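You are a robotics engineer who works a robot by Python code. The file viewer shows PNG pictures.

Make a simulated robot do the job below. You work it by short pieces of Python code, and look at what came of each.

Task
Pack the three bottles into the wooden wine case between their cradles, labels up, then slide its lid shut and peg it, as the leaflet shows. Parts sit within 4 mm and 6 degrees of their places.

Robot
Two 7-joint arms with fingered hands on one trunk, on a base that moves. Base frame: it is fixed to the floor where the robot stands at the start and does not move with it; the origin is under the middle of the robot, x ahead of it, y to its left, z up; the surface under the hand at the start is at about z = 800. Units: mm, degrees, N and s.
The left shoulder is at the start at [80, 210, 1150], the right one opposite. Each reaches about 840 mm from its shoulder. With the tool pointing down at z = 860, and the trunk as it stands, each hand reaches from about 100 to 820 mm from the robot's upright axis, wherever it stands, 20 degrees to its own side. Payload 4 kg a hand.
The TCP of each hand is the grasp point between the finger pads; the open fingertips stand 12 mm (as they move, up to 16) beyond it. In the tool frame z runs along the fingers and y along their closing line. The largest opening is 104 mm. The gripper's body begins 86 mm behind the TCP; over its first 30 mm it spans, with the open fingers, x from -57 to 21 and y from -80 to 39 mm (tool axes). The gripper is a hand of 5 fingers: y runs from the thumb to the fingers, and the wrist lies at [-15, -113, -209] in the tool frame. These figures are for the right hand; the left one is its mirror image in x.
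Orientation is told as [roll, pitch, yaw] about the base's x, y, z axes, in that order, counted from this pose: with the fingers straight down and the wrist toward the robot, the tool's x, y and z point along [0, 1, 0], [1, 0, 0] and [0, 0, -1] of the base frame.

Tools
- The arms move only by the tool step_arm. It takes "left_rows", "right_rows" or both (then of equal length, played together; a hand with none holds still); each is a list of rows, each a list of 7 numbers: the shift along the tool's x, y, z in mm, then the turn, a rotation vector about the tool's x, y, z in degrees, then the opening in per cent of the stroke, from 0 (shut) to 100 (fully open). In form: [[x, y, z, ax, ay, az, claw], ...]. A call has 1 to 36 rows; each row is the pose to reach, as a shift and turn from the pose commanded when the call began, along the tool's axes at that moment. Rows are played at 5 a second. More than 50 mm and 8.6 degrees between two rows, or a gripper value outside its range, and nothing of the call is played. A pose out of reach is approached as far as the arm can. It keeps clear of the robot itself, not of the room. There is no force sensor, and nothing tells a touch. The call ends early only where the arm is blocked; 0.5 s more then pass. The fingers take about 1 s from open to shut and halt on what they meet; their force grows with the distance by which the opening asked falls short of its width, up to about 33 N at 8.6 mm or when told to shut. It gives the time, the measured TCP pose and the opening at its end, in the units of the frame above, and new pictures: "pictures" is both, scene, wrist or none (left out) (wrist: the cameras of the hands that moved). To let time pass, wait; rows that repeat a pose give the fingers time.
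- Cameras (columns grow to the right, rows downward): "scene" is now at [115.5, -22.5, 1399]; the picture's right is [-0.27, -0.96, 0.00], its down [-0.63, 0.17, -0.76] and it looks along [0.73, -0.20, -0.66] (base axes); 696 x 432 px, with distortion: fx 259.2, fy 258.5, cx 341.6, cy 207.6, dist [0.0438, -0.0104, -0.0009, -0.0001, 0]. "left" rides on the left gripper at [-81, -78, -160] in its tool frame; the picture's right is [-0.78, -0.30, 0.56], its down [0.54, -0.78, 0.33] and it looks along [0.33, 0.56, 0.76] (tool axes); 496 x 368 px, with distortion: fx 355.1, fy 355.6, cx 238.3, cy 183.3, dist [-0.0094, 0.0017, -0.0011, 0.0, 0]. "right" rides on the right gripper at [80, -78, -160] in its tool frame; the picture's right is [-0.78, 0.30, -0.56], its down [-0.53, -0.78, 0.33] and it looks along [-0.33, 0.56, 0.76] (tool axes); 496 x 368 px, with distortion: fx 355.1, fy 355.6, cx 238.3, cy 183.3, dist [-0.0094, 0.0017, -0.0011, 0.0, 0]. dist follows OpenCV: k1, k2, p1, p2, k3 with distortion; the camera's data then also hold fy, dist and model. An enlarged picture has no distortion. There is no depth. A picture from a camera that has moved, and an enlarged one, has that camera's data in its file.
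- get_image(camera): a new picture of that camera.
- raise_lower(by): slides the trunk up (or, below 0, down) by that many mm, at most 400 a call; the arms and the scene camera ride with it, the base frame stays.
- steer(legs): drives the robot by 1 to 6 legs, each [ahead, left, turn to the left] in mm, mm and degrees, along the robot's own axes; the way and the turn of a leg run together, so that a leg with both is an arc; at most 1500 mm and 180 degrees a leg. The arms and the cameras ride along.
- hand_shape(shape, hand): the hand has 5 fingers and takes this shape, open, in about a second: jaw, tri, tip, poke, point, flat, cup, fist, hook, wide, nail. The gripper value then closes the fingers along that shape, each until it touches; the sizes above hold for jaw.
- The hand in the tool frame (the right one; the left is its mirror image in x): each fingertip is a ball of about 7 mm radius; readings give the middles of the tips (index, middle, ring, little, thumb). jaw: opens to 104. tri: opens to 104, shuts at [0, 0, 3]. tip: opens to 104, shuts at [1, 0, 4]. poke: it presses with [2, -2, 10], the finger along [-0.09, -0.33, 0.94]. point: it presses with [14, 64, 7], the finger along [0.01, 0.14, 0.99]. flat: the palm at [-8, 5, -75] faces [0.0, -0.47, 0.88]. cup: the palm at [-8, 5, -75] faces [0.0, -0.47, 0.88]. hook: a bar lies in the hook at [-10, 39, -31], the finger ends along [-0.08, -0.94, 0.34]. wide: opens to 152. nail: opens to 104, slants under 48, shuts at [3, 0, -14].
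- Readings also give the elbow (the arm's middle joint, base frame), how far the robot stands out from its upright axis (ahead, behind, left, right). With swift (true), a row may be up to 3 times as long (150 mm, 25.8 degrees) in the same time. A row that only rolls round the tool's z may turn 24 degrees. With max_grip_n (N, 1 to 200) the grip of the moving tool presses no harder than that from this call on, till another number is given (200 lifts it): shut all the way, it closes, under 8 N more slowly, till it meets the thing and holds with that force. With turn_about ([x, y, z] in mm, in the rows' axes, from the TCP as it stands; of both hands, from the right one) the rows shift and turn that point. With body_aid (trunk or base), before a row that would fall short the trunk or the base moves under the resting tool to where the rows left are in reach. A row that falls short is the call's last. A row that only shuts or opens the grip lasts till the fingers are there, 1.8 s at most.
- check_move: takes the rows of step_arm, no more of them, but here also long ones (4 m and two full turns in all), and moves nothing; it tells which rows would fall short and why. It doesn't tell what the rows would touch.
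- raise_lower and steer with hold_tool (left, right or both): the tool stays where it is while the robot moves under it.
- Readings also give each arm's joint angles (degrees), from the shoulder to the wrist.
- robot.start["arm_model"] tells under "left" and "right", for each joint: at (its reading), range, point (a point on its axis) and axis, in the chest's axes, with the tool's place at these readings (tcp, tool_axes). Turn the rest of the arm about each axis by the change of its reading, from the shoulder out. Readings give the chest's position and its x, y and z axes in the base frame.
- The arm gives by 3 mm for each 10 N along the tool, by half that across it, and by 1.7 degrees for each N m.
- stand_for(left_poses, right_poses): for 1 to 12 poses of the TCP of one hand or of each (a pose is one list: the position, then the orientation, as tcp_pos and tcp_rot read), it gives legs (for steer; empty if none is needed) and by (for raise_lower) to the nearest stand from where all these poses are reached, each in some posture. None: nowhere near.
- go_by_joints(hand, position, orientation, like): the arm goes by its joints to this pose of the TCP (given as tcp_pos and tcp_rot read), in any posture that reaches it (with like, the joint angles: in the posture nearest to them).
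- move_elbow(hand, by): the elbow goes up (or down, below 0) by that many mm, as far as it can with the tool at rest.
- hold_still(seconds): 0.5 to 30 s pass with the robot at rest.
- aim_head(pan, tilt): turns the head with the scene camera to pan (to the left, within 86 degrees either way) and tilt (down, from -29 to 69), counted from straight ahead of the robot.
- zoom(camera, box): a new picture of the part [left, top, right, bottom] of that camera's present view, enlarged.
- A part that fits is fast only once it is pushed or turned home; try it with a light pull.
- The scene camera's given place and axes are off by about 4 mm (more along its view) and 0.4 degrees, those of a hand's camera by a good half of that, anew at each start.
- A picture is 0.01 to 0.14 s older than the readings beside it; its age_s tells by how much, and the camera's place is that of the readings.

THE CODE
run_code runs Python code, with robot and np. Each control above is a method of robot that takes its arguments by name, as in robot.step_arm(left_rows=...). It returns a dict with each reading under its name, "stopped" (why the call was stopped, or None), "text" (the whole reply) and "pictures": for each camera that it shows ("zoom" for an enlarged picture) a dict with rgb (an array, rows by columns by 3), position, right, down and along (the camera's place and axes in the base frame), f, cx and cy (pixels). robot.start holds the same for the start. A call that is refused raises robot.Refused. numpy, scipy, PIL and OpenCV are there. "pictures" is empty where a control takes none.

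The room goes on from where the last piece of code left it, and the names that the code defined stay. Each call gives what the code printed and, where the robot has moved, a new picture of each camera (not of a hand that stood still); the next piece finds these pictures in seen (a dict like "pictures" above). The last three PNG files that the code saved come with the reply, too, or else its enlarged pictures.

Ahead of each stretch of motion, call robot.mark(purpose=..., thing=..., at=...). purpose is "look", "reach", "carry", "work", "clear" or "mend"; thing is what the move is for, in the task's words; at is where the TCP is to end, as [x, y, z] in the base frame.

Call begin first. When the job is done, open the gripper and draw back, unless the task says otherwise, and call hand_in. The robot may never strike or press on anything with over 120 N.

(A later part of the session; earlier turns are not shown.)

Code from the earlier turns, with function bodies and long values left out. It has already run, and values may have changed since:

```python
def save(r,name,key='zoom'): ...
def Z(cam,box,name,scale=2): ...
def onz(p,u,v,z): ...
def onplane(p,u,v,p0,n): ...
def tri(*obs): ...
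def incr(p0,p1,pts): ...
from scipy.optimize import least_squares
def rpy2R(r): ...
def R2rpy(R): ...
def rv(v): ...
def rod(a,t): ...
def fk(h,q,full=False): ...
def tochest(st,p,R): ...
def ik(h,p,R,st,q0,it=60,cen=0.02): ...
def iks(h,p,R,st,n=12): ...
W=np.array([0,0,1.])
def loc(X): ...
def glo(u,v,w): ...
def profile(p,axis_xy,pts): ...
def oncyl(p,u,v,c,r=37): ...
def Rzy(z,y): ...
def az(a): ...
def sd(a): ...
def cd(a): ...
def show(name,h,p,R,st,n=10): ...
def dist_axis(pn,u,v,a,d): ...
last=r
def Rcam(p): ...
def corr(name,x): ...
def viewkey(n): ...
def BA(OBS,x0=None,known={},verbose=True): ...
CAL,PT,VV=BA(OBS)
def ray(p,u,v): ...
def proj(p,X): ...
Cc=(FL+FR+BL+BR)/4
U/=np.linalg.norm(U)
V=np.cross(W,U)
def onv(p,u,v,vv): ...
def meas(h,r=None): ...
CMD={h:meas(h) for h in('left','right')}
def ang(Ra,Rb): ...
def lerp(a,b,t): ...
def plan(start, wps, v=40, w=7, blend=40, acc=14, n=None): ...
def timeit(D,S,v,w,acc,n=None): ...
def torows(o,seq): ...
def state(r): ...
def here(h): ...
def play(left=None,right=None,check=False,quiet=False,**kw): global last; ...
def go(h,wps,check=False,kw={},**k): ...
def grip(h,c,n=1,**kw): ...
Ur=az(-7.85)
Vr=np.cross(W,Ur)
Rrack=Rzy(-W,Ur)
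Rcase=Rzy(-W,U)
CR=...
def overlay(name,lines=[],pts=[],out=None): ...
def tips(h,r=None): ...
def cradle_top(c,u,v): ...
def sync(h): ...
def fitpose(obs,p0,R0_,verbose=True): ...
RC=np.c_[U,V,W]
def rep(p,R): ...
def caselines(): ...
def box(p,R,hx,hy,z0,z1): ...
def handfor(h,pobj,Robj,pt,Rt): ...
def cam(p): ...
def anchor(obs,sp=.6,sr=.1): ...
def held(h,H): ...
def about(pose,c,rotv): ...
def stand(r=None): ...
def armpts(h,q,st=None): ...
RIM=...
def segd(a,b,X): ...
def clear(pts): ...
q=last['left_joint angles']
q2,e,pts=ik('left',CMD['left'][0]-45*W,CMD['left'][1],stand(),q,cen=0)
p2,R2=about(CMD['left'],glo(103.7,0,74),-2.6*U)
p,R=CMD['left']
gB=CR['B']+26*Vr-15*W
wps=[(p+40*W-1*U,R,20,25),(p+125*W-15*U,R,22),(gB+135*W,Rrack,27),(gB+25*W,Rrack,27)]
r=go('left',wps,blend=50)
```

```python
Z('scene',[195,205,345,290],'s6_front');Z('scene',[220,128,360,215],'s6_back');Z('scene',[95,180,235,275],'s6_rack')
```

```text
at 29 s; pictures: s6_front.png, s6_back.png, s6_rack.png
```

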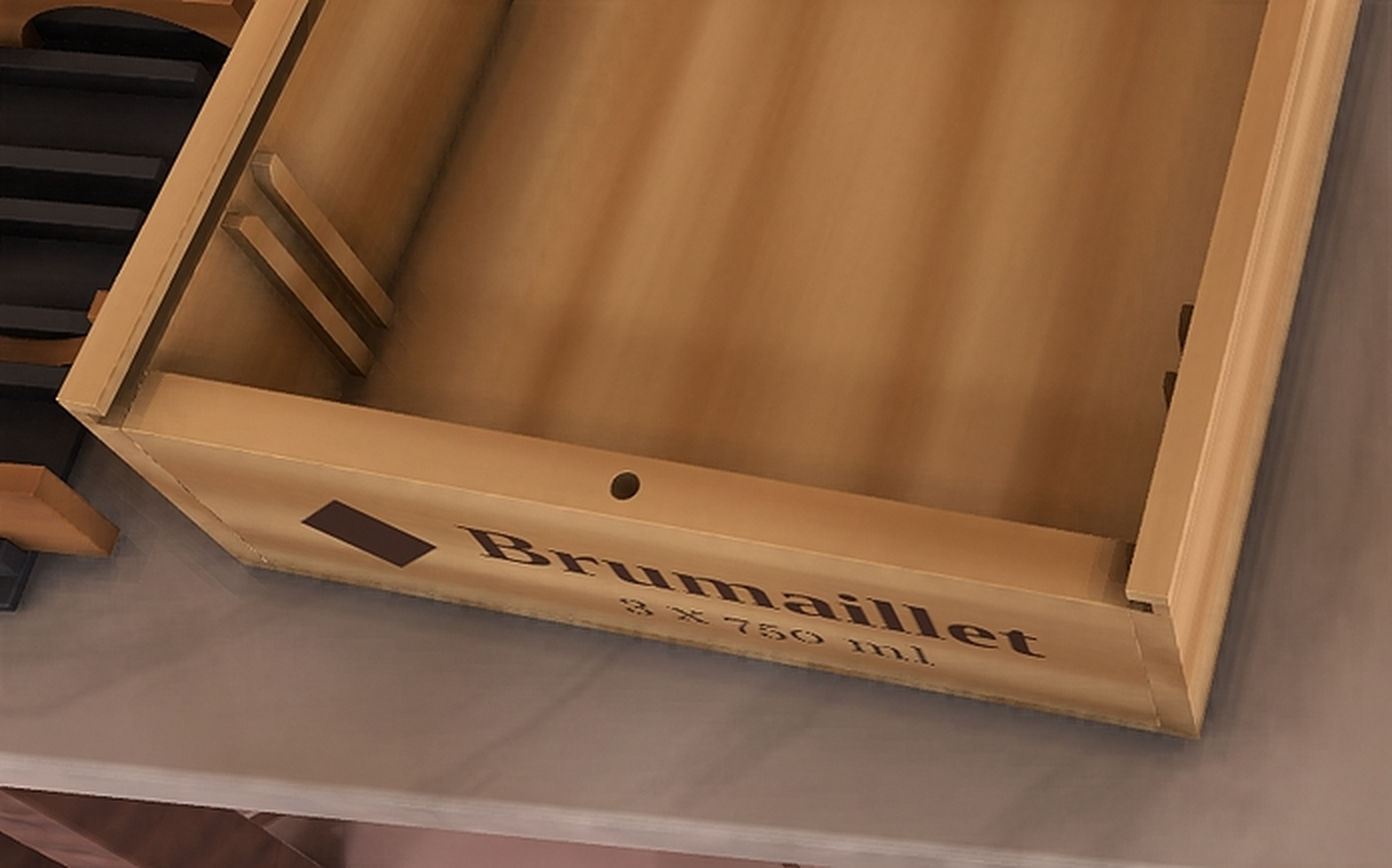

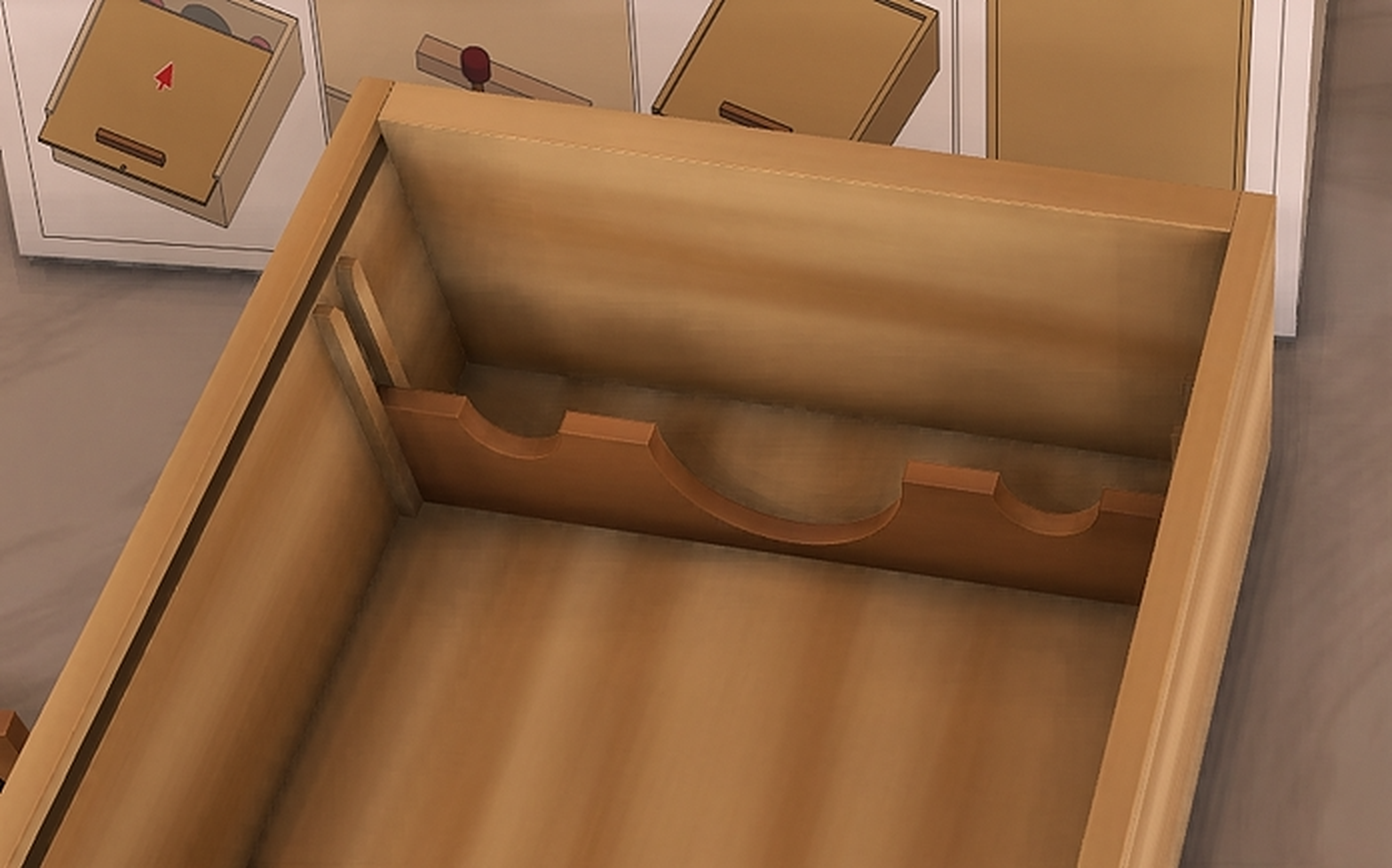

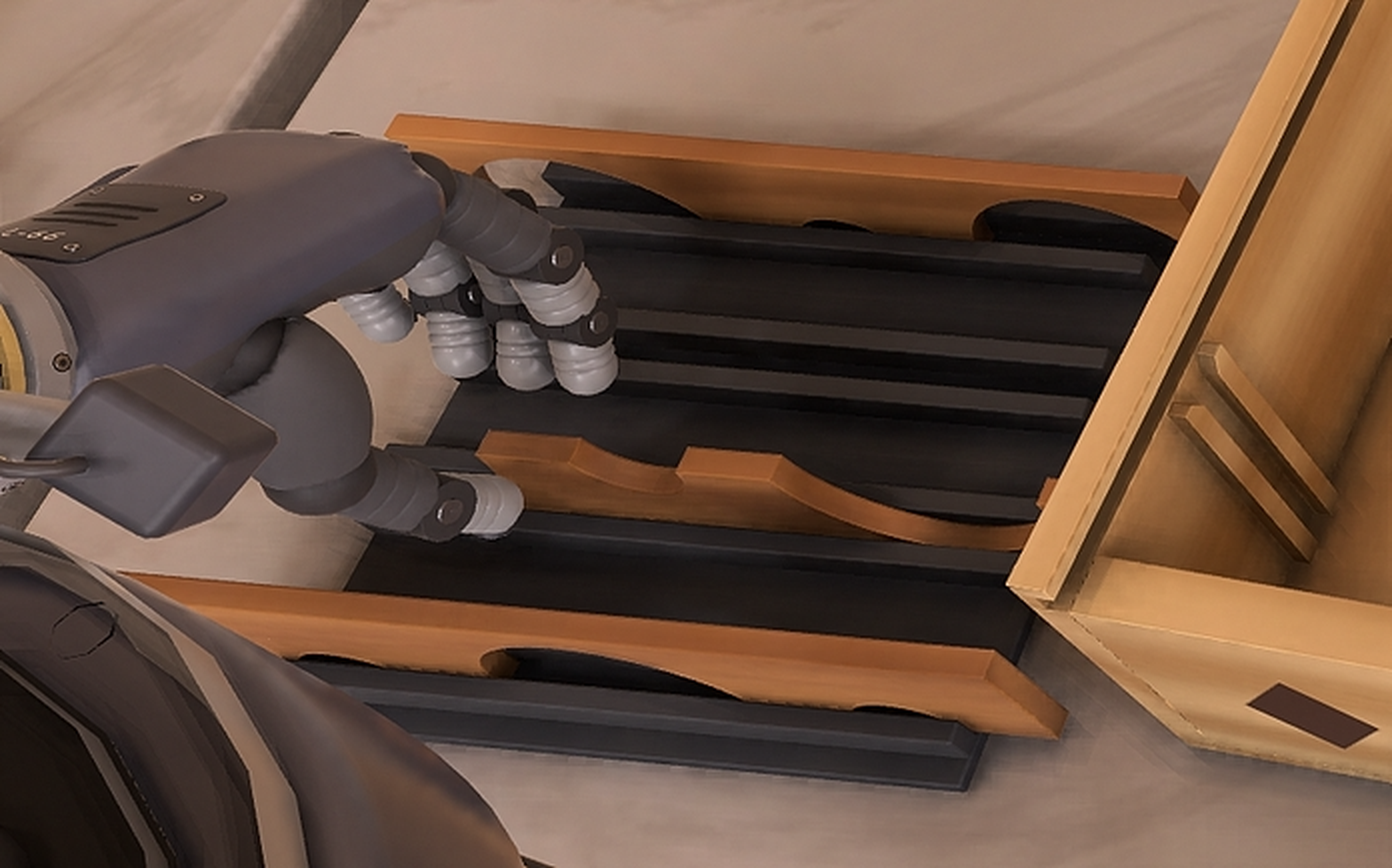

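```python
print('leafBL',proj('s2_back',PT['leafBL']),proj('s6_back',PT['leafBL']),'(19,256)')
Dfl=onz('s2_rack',394,116,850.8);Afr=onz('s2_rack',990,653,850.8);Dfr=onz('s2_rack',1183,177,850.8);lb=onz('s2_back',15,257,806.5);lr=onz('s2_back',1293,338,806.5)
anchor([(Dfl,'s6_rack',399,114),(Afr,'s6_rack',993,649),(Dfr,'s6_rack',1186,174),(lb,'s6_back',19,256),(lr,'s6_back',1296,334)])
def refit_case(obs):
    global Cc,U,V,RC,Rcase
    def res(x):
        R=rv([0,0,x[2]])@RC;c=Cc+[x[0],x[1],0]
        return np.concatenate([proj(pn,c+R@np.array(m,float))-[u,v] for m,pn,u,v in obs])
    s=least_squares(res,np.zeros(3));x=s.x;print('case moved',np.round(x,2).tolist(),np.round(s.fun,1))
    Cc=Cc+[x[0],x[1],0];RC=rv([0,0,x[2]])@RC;U,V=RC[:,0],RC[:,1];Rcase=Rzy(-W,U)
MFL,MFR,MBL,MBR,MH,MBLi,MBRi=(-170.4,133,110.2),(-170.4,-133,110.2),(170.4,133,110.2),(170.4,-133,110.2),(-162.6,0,97.3),(154.9,122.8,110.2),(154.9,-122.8,110.2)
refit_case([(MFL,'s6_front',57,400),(MFR,'s6_front',1169,599),(MH,'s6_front',625,485),(MBL,'s6_back',362,77),(MBR,'s6_back',1276,196),(MBLi,'s6_back',379,120),(MBRi,'s6_back',1231,232)])
overlay('s6_rack',[cradle_top(CR[k],Ur,Vr) for k in 'ABD'],tips('left'))
print([onz('l3',u,v,850.8)-CR['B'] for u,v in[(195,428),(580,199),(603,234)]],42.5*Vr+4*Ur,-42.5*Vr+4*Ur,-42.5*Vr-4*Ur)
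```

```text
leafBL [ 15.2 257.9] [ 16.6 257.1] (19,256)
anchor [0.06, 0.19, 0.16, -0.03, -0.05, 0.03] [-0.2 -0.4  0.9  0.3  0.4  0.2 -0.6 -1.  -0.6  1.2]
case moved [2.05, -0.48, -0.28] [-0.1  0.4 -1.  -0.9  0.4  1.4  1.3  0.4  0.8 -0.5 -0.7 -0.2 -0.4 -0.7]
[array([ 7.8, 41.7,  0. ]), array([ -3.7, -41.9,   0. ]), array([-11.2, -41. ,   0. ])] [ 9.8 41.6  0. ] [ -1.8 -42.6   0. ] [ -9.8 -41.6   0. ]
at 29 s; pictures: s6_rack.png
```

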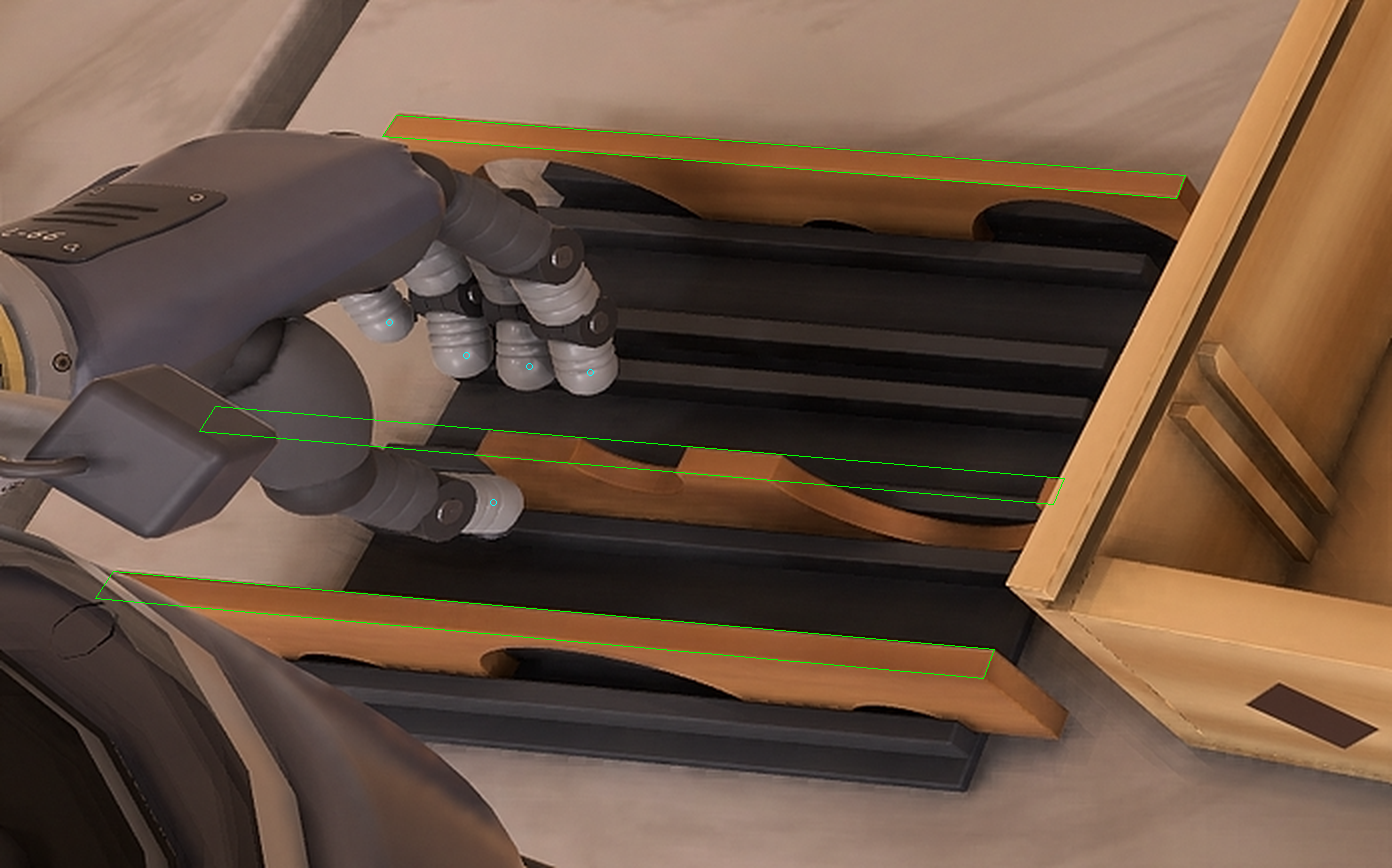

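```python
sync('left')
g=gB+0.5*Ur
go('left',[(g,Rrack,24)],v=20,kw=dict(quiet=True))
r=grip('left',0,max_grip_n=18);print(r['left_fingertips'])
tgt=glo(-101.5,26,150)
robot.mark(purpose='carry',thing='near lower cradle',at=glo(-101.5,26,38).tolist())
wps=[(g+28*W,Rrack,0,18),(g+135*W,Rrack,0),(tgt+18*W+60*V,Rcase,0),(tgt,Rcase,0,25)]
r=go('left',wps);print(r['left_fingertips'])
Z('left',[120,20,496,368],'l7');Z('scene',[190,185,350,285],'s7')
```

```text
!! ["left joints allow a turn about the tool's z of: [150.0, -130.0]"]
!! ["left joints allow a turn about the tool's z of: [150.0, -130.0]"]
left p [648.1 163.1 836.7] loc [-133.6  321.3   36.2] rpy [0.1, 0.0, -7.9] w 2.2 | err [2.  1.9 0.9] [0.1, -0.01, -0.05] 
   q [91.5, 21.7, -26.1, 91.9, 41.3, -89.9, -53.1] elb [362.1, -15.3, 920.8]
right p [ 580.5 -742.1 1180.4] loc [   2.7 -576.1  379.9] rpy [0.0, 0.1, -12.3] w 103.7 | err [-0.5  0.9  0.1] [0.0, 0.0, 0.0] 
   q [62.6, 79.3, -31.3, 101.9, 68.0, -115.3, 17.8] elb [327.1, -803.3, 1136.8]
t 32.0 stopped None chest [231.2, -299.5, 1203.6]
[[-7.9, 7.7, 4.9], [10.1, 7.5, 3.9], [26.9, 2.2, -0.4], [42.7, 3.7, -11.8], [-0.5, -9.3, 2.1]]
!! ["left joints allow a turn about the tool's z of: [240.0, -30.0]"]
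left p [ 613.1 -129.6  952. ] loc [-102.3   28.2  151.5] rpy [-0.1, -0.2, -12.9] w 1.3 | err [-0.3  2.3  1.5] [-0.14, -0.17, 0.0] 
   q [64.3, 4.5, -44.6, 141.9, 15.8, -108.5, -9.2] elb [348.6, -97.0, 903.7]
right p [ 580.3 -745.  1178.5] loc [   3.1 -579.   378. ] rpy [0.1, 0.1, -12.3] w 103.7 | err [-0.7 -2.  -1.8] [0.1, -0.02, -0.0] 
   q [62.6, 79.3, -31.3, 101.8, 68.0, -115.4, 17.8] elb [329.4, -805.7, 1130.5]
t 35.4 stopped None chest [231.1, -300.2, 1203.4]
[[-5.9, 7.3, 3.9], [10.4, 7.9, 3.7], [26.9, 2.2, -0.4], [42.7, 3.7, -11.8], [-0.7, -8.5, 3.2]]
at 35 s; pictures: scene, left, l7.png, s7.png
```

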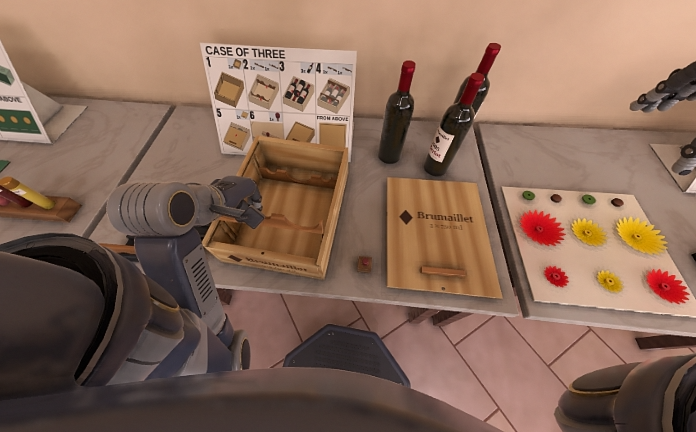

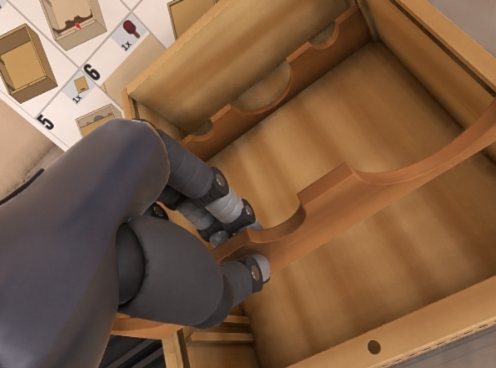

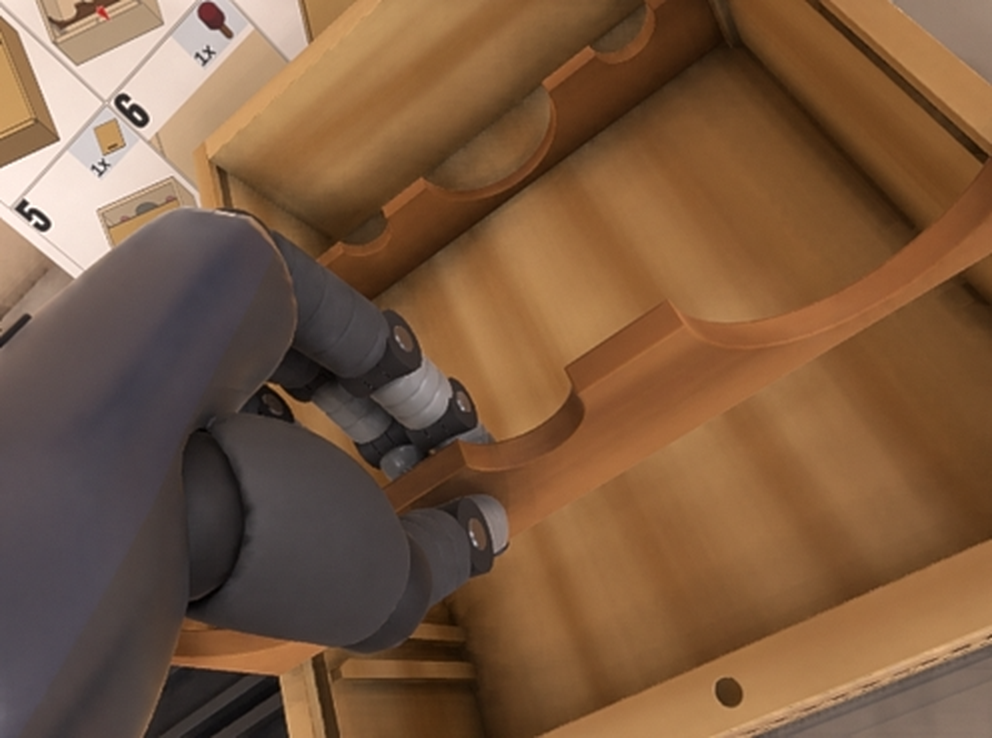

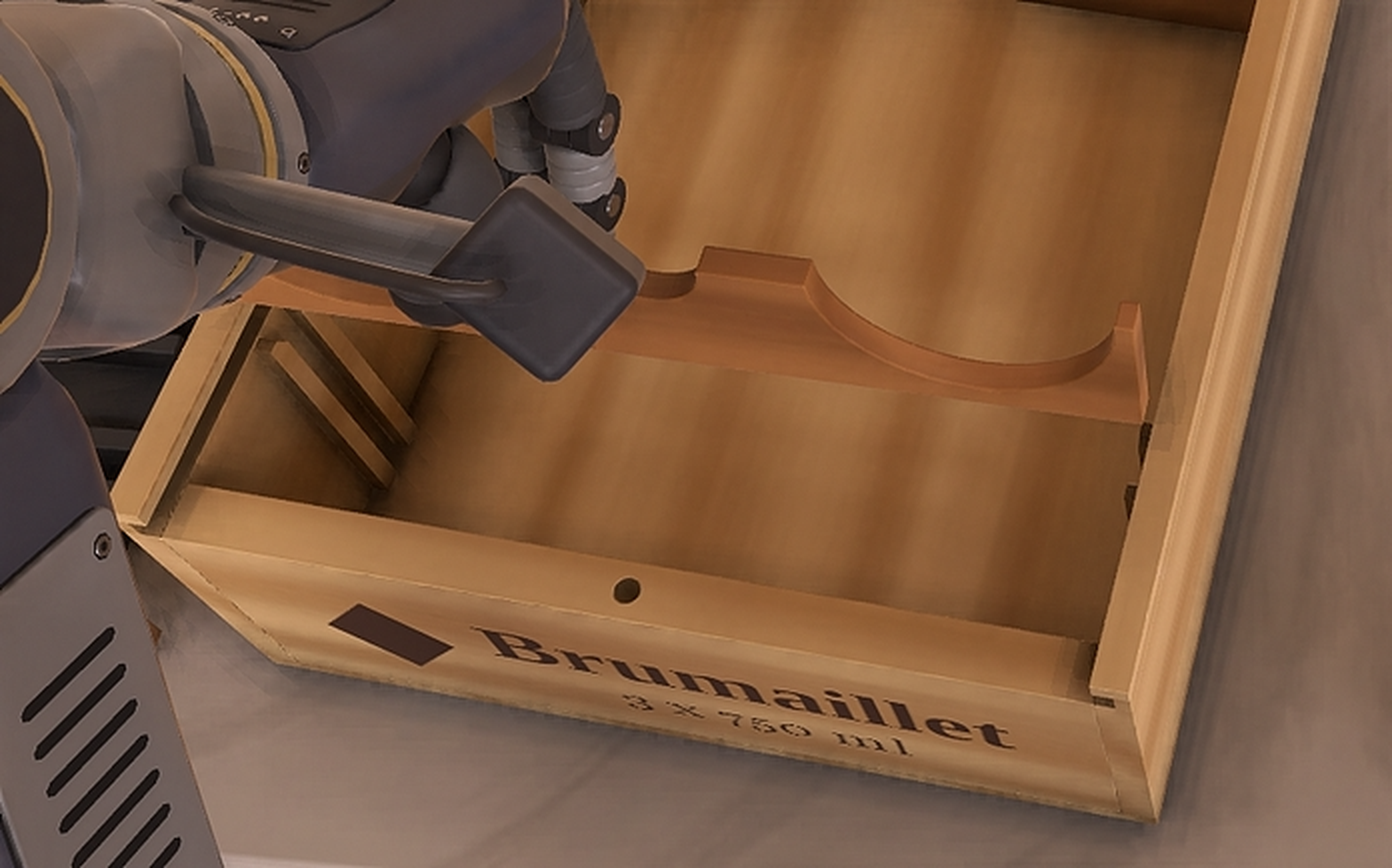

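```python
G=lambda m: glo(*m)
anchor([(G(MH),'s7',626,590),(G(MFR),'s7',1130,696),(glo(-170.4,122.8,110.2),'s7',146,515),(glo(-170.4,-133,0),'s7',1159,823),(glo(-114.7,117.8,8),'s7',389,488)])
anchor([(G(MH),'l7',729,692),(glo(170.4,122.8,110.2),'l7',204,144),(glo(107.7,37.5,53),'l7',422,177),(glo(107.7,-37.5,53),'l7',543,82),(glo(92.7,-117.8,8),'l7',735,46),(glo(-114.7,117.8,97.4),'l7',342,677)],sp=1.5,sr=.25)
obs=[((-4,122.2,-45),'s7',240,299),((-4,-122.2,-45),'s7',1143,424),((4,-122.2,0),'s7',1140,303),((-4,-122.2,0),'s7',1133,331),((4,-42.5,0),'s7',811,259),((-4,-42.5,0),'s7',803,286),((4,-15.5,0),'s7',706,246),
((4,15.5,0),'l7',459,441),((4,-15.5,0),'l7',565,368),((4,-42.5,0),'l7',668,298),((-4,-42.5,0),'l7',686,321),((-4,-15.5,0),'l7',579,394),((-4,122.2,-45),'l7',283,677)]
pc,Rc_=fitpose(obs,glo(-104,0,165),RC);rep(pc,Rc_)
for a in(122.2,-122.2): print(loc(pc+Rc_@[0,a,-45]))
overlay('l7',caselines()+box(pc,Rc_,4,122.2,0,-45))
```

```text
anchor [-0.1, -0.08, -0.36, -0.05, -0.06, -0.07] [ 3.  -0.4 -0.5 -2.5 -4.   1.1 -0.2  2.   2.   0. ]
anchor [-0.19, 0.12, 1.77, 0.1, -0.16, -0.01] [ 0.1  0.8  3.6 -1.7 -0.8 -1.3 -2.  -0.9 -2.2  1.4  1.1  0.5]
res [-11, 0, 2, 1, 0, -1, 0, -1, 3, 0, 2, 1, 0, -1, -3, -1, -1, 0, 1, 0, 1, 5, -1, 2, 2, -2]
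loc [-102.6   -0.6  167.1] rot(u,v,w) [-0.54, 3.5, 1.57]
[-108.8  121.1  121.1]
[-102.  -123.2  123.2]
at 35 s; pictures: l7.png
```

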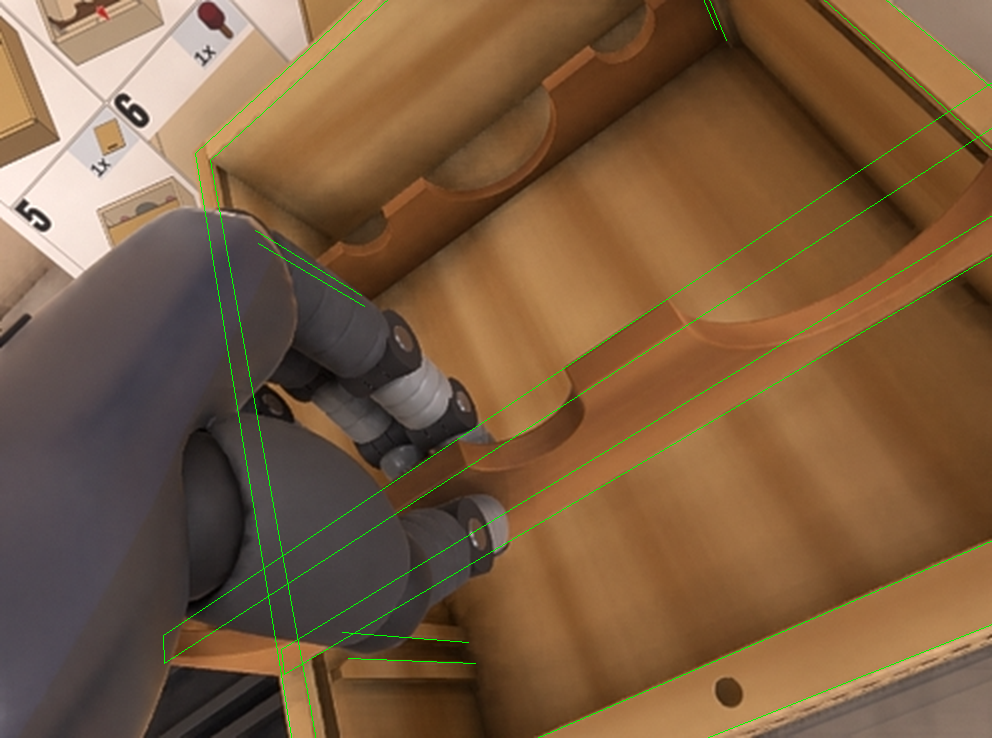

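```python
p,R=meas('left')
print([R.T@(onplane('l7',u,v,p+0*R[:,0],R[:,0])-p) for u,v in[(200,622),(280,634),(335,647),(365,652),(420,635),(432,600),(490,570),(508,540)]])
sync('left')
p,R=handfor('left',pc,Rc_,glo(-103.7,0,158),RC)
Hc=(R.T@(glo(-103.7,0,158)-p),R.T@RC)
r=go('left',[(p,R,0)],v=10,w=3);print(r['left_fingertips'])
Z('left',[120,20,496,368],'l7');Z('scene',[190,185,350,285],'s7')
```

```text
[array([ -0. , -38.7, -85. ]), array([ -0. , -39.7, -69.8]), array([ -0. , -41.3, -57.7]), array([ -0. , -41.9, -50.1]), array([  0. , -38.2, -32. ]), array([ -0. , -30.6, -24.1]), array([  0. , -20.5,   5.9]), array([ -0. , -10.1,  22.1])]
!! ["left joints allow a turn about the tool's z of: [240.0, -50.0]"]
left p [ 613.4 -128.7  942.3] loc [-102.2   29.1  141.8] rpy [0.5, -3.4, -14.2] w 1.4 | err [-0.5  0.4 -1. ] [0.08, 0.28, 0.29] 
   q [66.6, -4.3, -42.5, 142.4, 14.3, -101.7, -19.6] elb [318.8, -130.3, 907.5]
right p [ 580.  -745.4 1178.4] loc [   2.9 -579.5  377.9] rpy [0.1, 0.1, -12.3] w 103.7 | err [-1.  -2.4 -1.9] [0.1, -0.02, -0.0] 
   q [62.6, 79.4, -31.3, 101.8, 68.0, -115.3, 17.8] elb [327.7, -806.7, 1132.4]
t 36.2 stopped None chest [230.8, -300.5, 1203.4]
[[-5.9, 7.3, 3.9], [10.4, 7.9, 3.7], [26.9, 2.2, -0.4], [42.7, 3.7, -11.8], [-0.7, -8.5, 3.2]]
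at 36 s; pictures: scene, left, l7.png, s7.png
```

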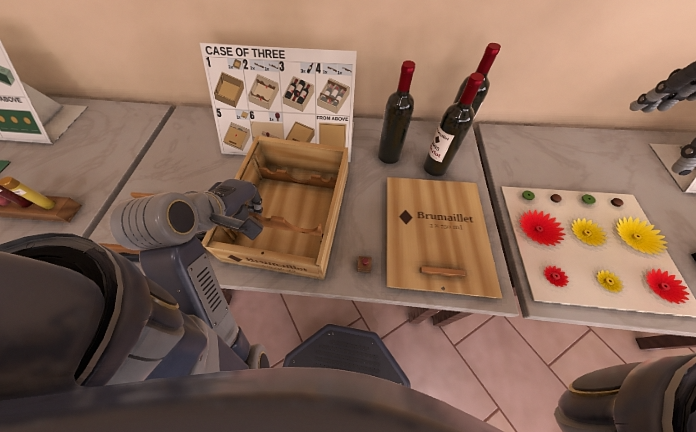

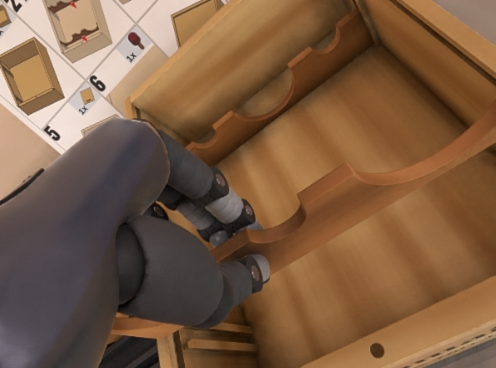

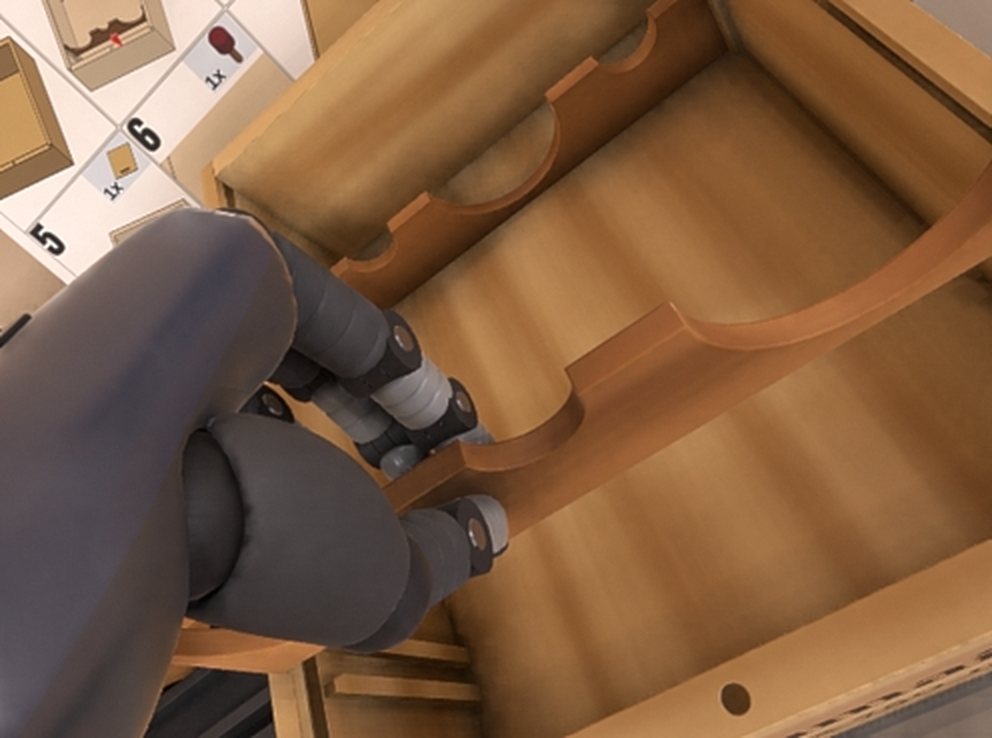

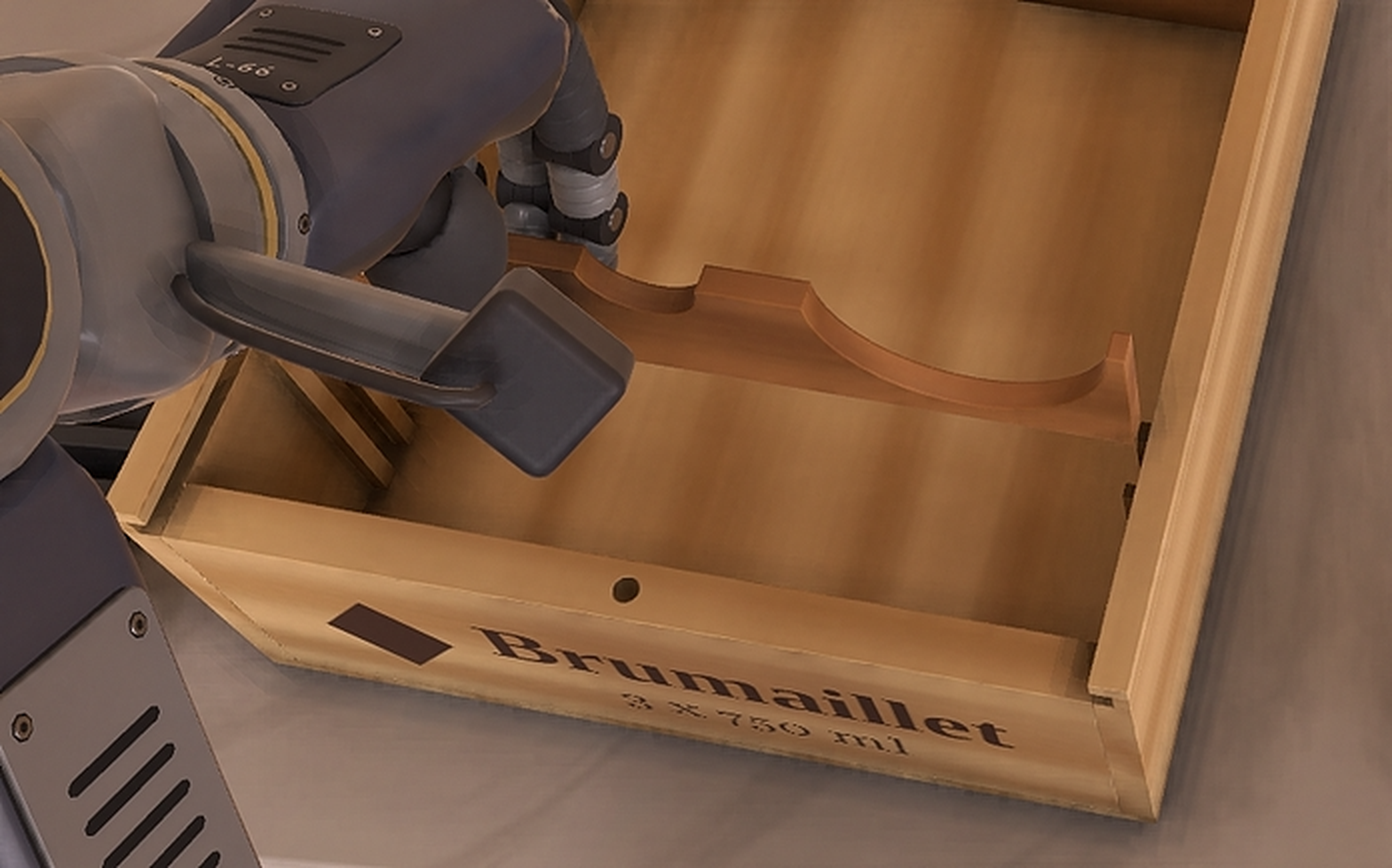

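```python
anchor([(G(MH),'s7',625,590),(G(MFR),'s7',1130,696),(glo(-170.4,-122.8,110.2),'s7',1088,690),(glo(-170.4,-133,0),'s7',1158,823),(glo(-114.7,117.8,8),'s7',388,488)])
anchor([(G(MH),'l7',736,699),(glo(170.4,122.8,110.2),'l7',212,162),(glo(107.7,37.5,53),'l7',426,191),(glo(107.7,-37.5,53),'l7',546,93),(glo(92.7,-117.8,8),'l7',735,49),(glo(-114.7,117.8,97.4),'l7',337,692),(glo(-114.7,117.8,8),'l7',478,698)],sp=1.5,sr=.25)
obs=[((-4,-122.2,-45),'s7',1135,444),((4,-122.2,0),'s7',1132,334),((-4,-122.2,0),'s7',1125,362),((4,-42.5,0),'s7',809,281),((-4,-42.5,0),'s7',801,307),((4,-15.5,0),'s7',705,265),((4,15.5,0),'s7',582,247),
((4,15.5,0),'l7',459,441),((4,-15.5,0),'l7',566,369),((4,-42.5,0),'l7',671,301),((-4,-42.5,0),'l7',689,324),((-4,-15.5,0),'l7',580,395),((-4,122.2,-45),'l7',287,674)]
pc,Rc_=fitpose(obs,glo(-104,0,158),RC);rep(pc,Rc_)
for a in(122.2,-122.2): print(loc(pc+Rc_@[0,a,-45]))
print(loc(onz('s7',1135,444,913)),loc(onz('s7',1147,420,910.7)),loc(onz('l7',287,674,913)),loc(onz('l7',293,690,910.7)))
Z('left',[190,290,300,368],'l7b')
```

```text
anchor [-0.4, -0.29, 0.43, -0.05, -0.02, -0.04] [ 2.   0.7 -1.8 -1.7 -1.1 -3.  -0.3  3.   0.9  1.2]
anchor [1.56, -0.58, 0.73, -0.08, 0.01, -0.01] [-0.5 -0.2  1.2 -2.6 -1.8 -2.9 -3.5 -1.9  0.7  5.7 -1.1 -0.7  5.9  1.9]
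res [3, 1, 0, -1, -1, 0, 3, 2, 1, 4, 0, 1, 2, 0, -2, 0, -1, 0, -1, -3, -1, 2, -1, 2, 0, 0]
loc [-103.3    1.   158.4] rot(u,v,w) [-0.18, 0.21, 0.22]
[-104.  123.  113.]
[-103.  -121.4  113.8]
[-106.4 -120.3  112.5] [ -98.2 -121.4  110.2] [-107.7  123.3  112.5] [-112.4  124.   110.2]
at 36 s; pictures: l7b.png
```

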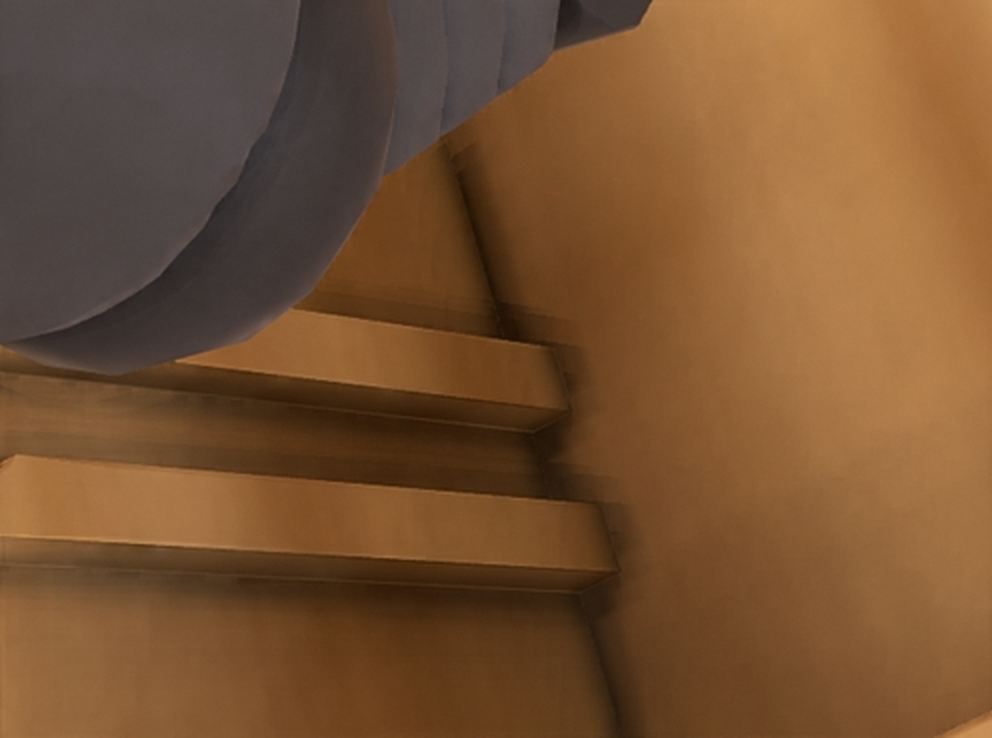

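```python
sync('left')
p,R=handfor('left',pc,Rc_,glo(-103.7,0.4,158),rv(0.3*U)@RC)
Hc=(R.T@(glo(-103.7,0.2,158)-p),R.T@RC)
r=go('left',[(p,R,0,3),(p-22*W,R,0,4),(p-32*W,R,0,6)],v=10,w=3,blend=1);print(r['left_fingertips'])
rep(*held('left',Hc))
Z('left',[120,20,496,368],'l7');Z('scene',[190,185,350,285],'s7')
overlay('s7',box(*held('left',Hc),4,122.2,0,-45));overlay('l7',box(*held('left',Hc),4,122.2,0,-45))
```

```text
!! ["left joints allow a turn about the tool's z of: [240.0, -120.0]"]
left p [ 612.5 -130.   917.1] loc [-102.8   27.6  116.6] rpy [1.7, -4.2, -14.8] w 1.4 | err [-0.6 -0.9  7. ] [0.54, -0.76, -0.3] 
   q [69.1, -16.8, -41.5, 140.4, 10.0, -91.9, -31.8] elb [288.0, -187.8, 922.5]
right p [ 580.5 -744.6 1179.4] loc [   3.2 -578.6  378.9] rpy [0.1, 0.1, -12.3] w 103.7 | err [-0.5 -1.6 -0.9] [0.1, -0.02, -0.0] 
   q [62.6, 79.2, -31.4, 101.9, 67.9, -115.3, 17.8] elb [330.0, -808.0, 1132.8]
t 38.0 stopped None chest [229.6, -300.7, 1205.5]
[[-5.9, 7.3, 3.9], [10.4, 7.9, 3.7], [27.0, 0.3, -0.4], [42.7, 3.7, -11.8], [-0.6, -10.2, 2.7]]
loc [-104.4   -1.   132.6] rot(u,v,w) [0.7, -0.62, -0.3]
at 38 s; pictures: scene, left, s7.png, l7.png
```

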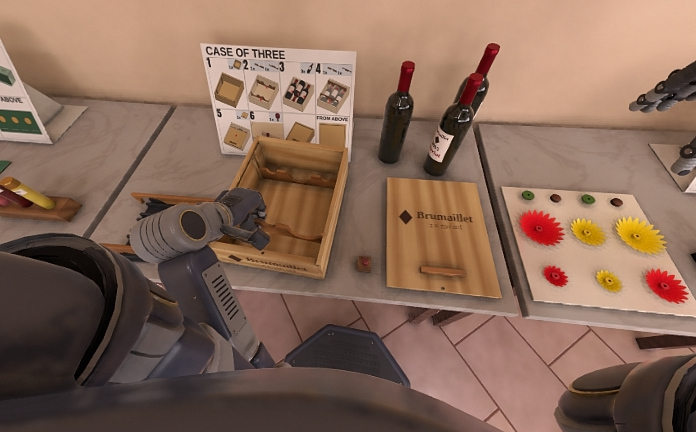

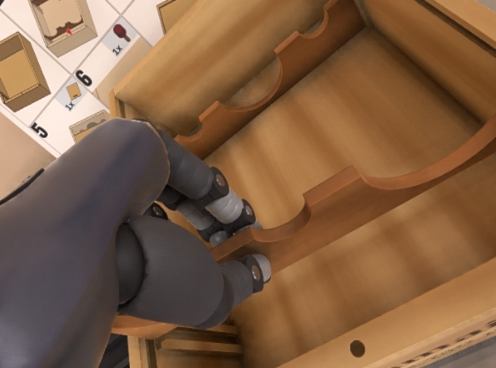

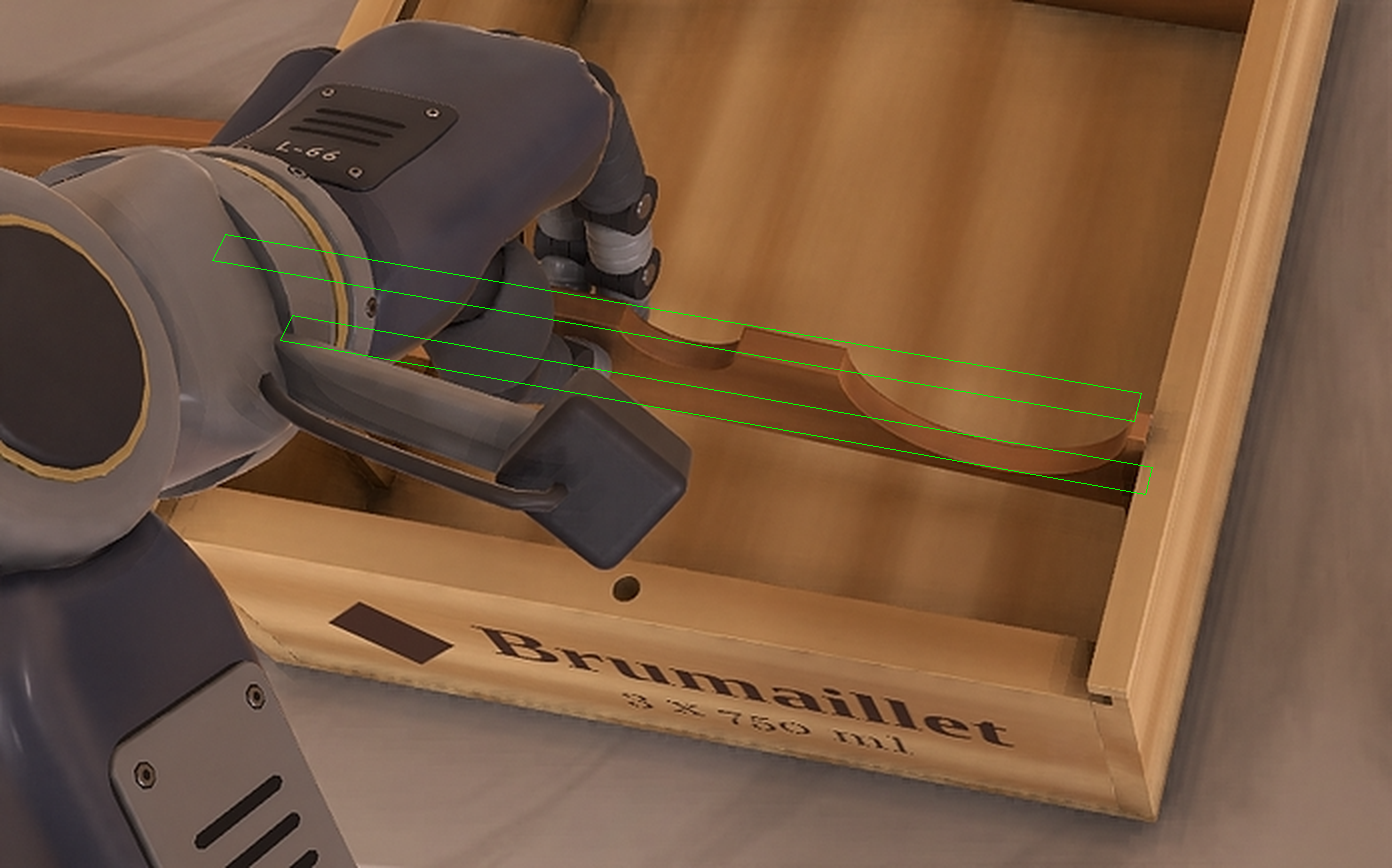

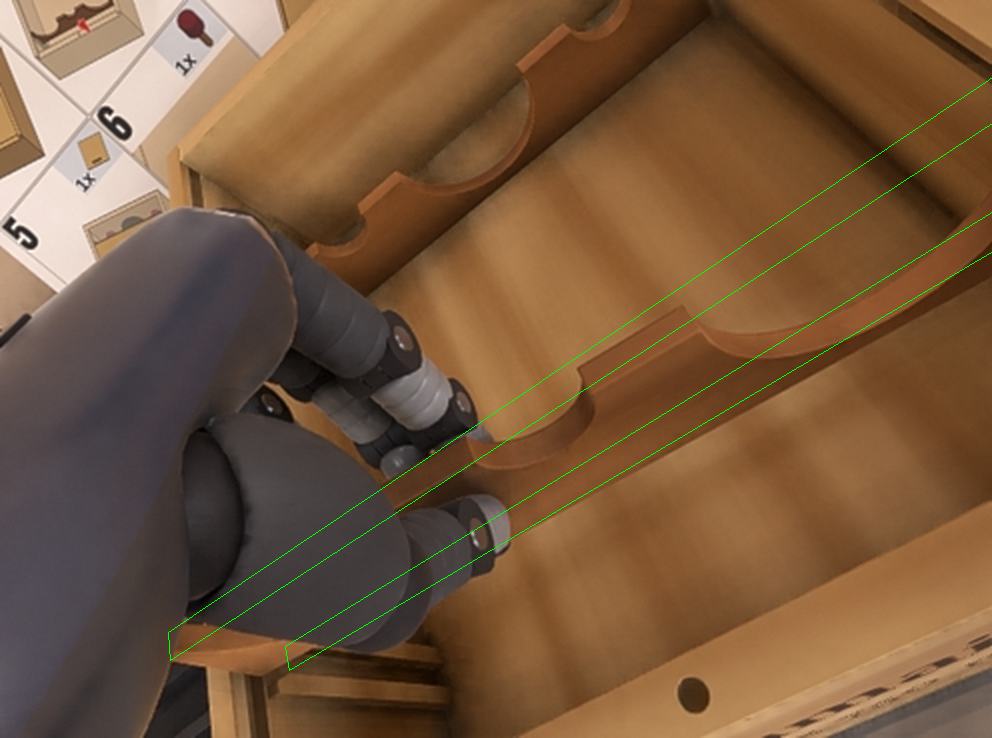

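```python
Z('left',[95,290,205,368],'l7b');Z('scene',[290,215,345,265],'s7r');overlay('l7',[])
```

```text
at 38 s; pictures: l7b.png, s7r.png, l7.png
```

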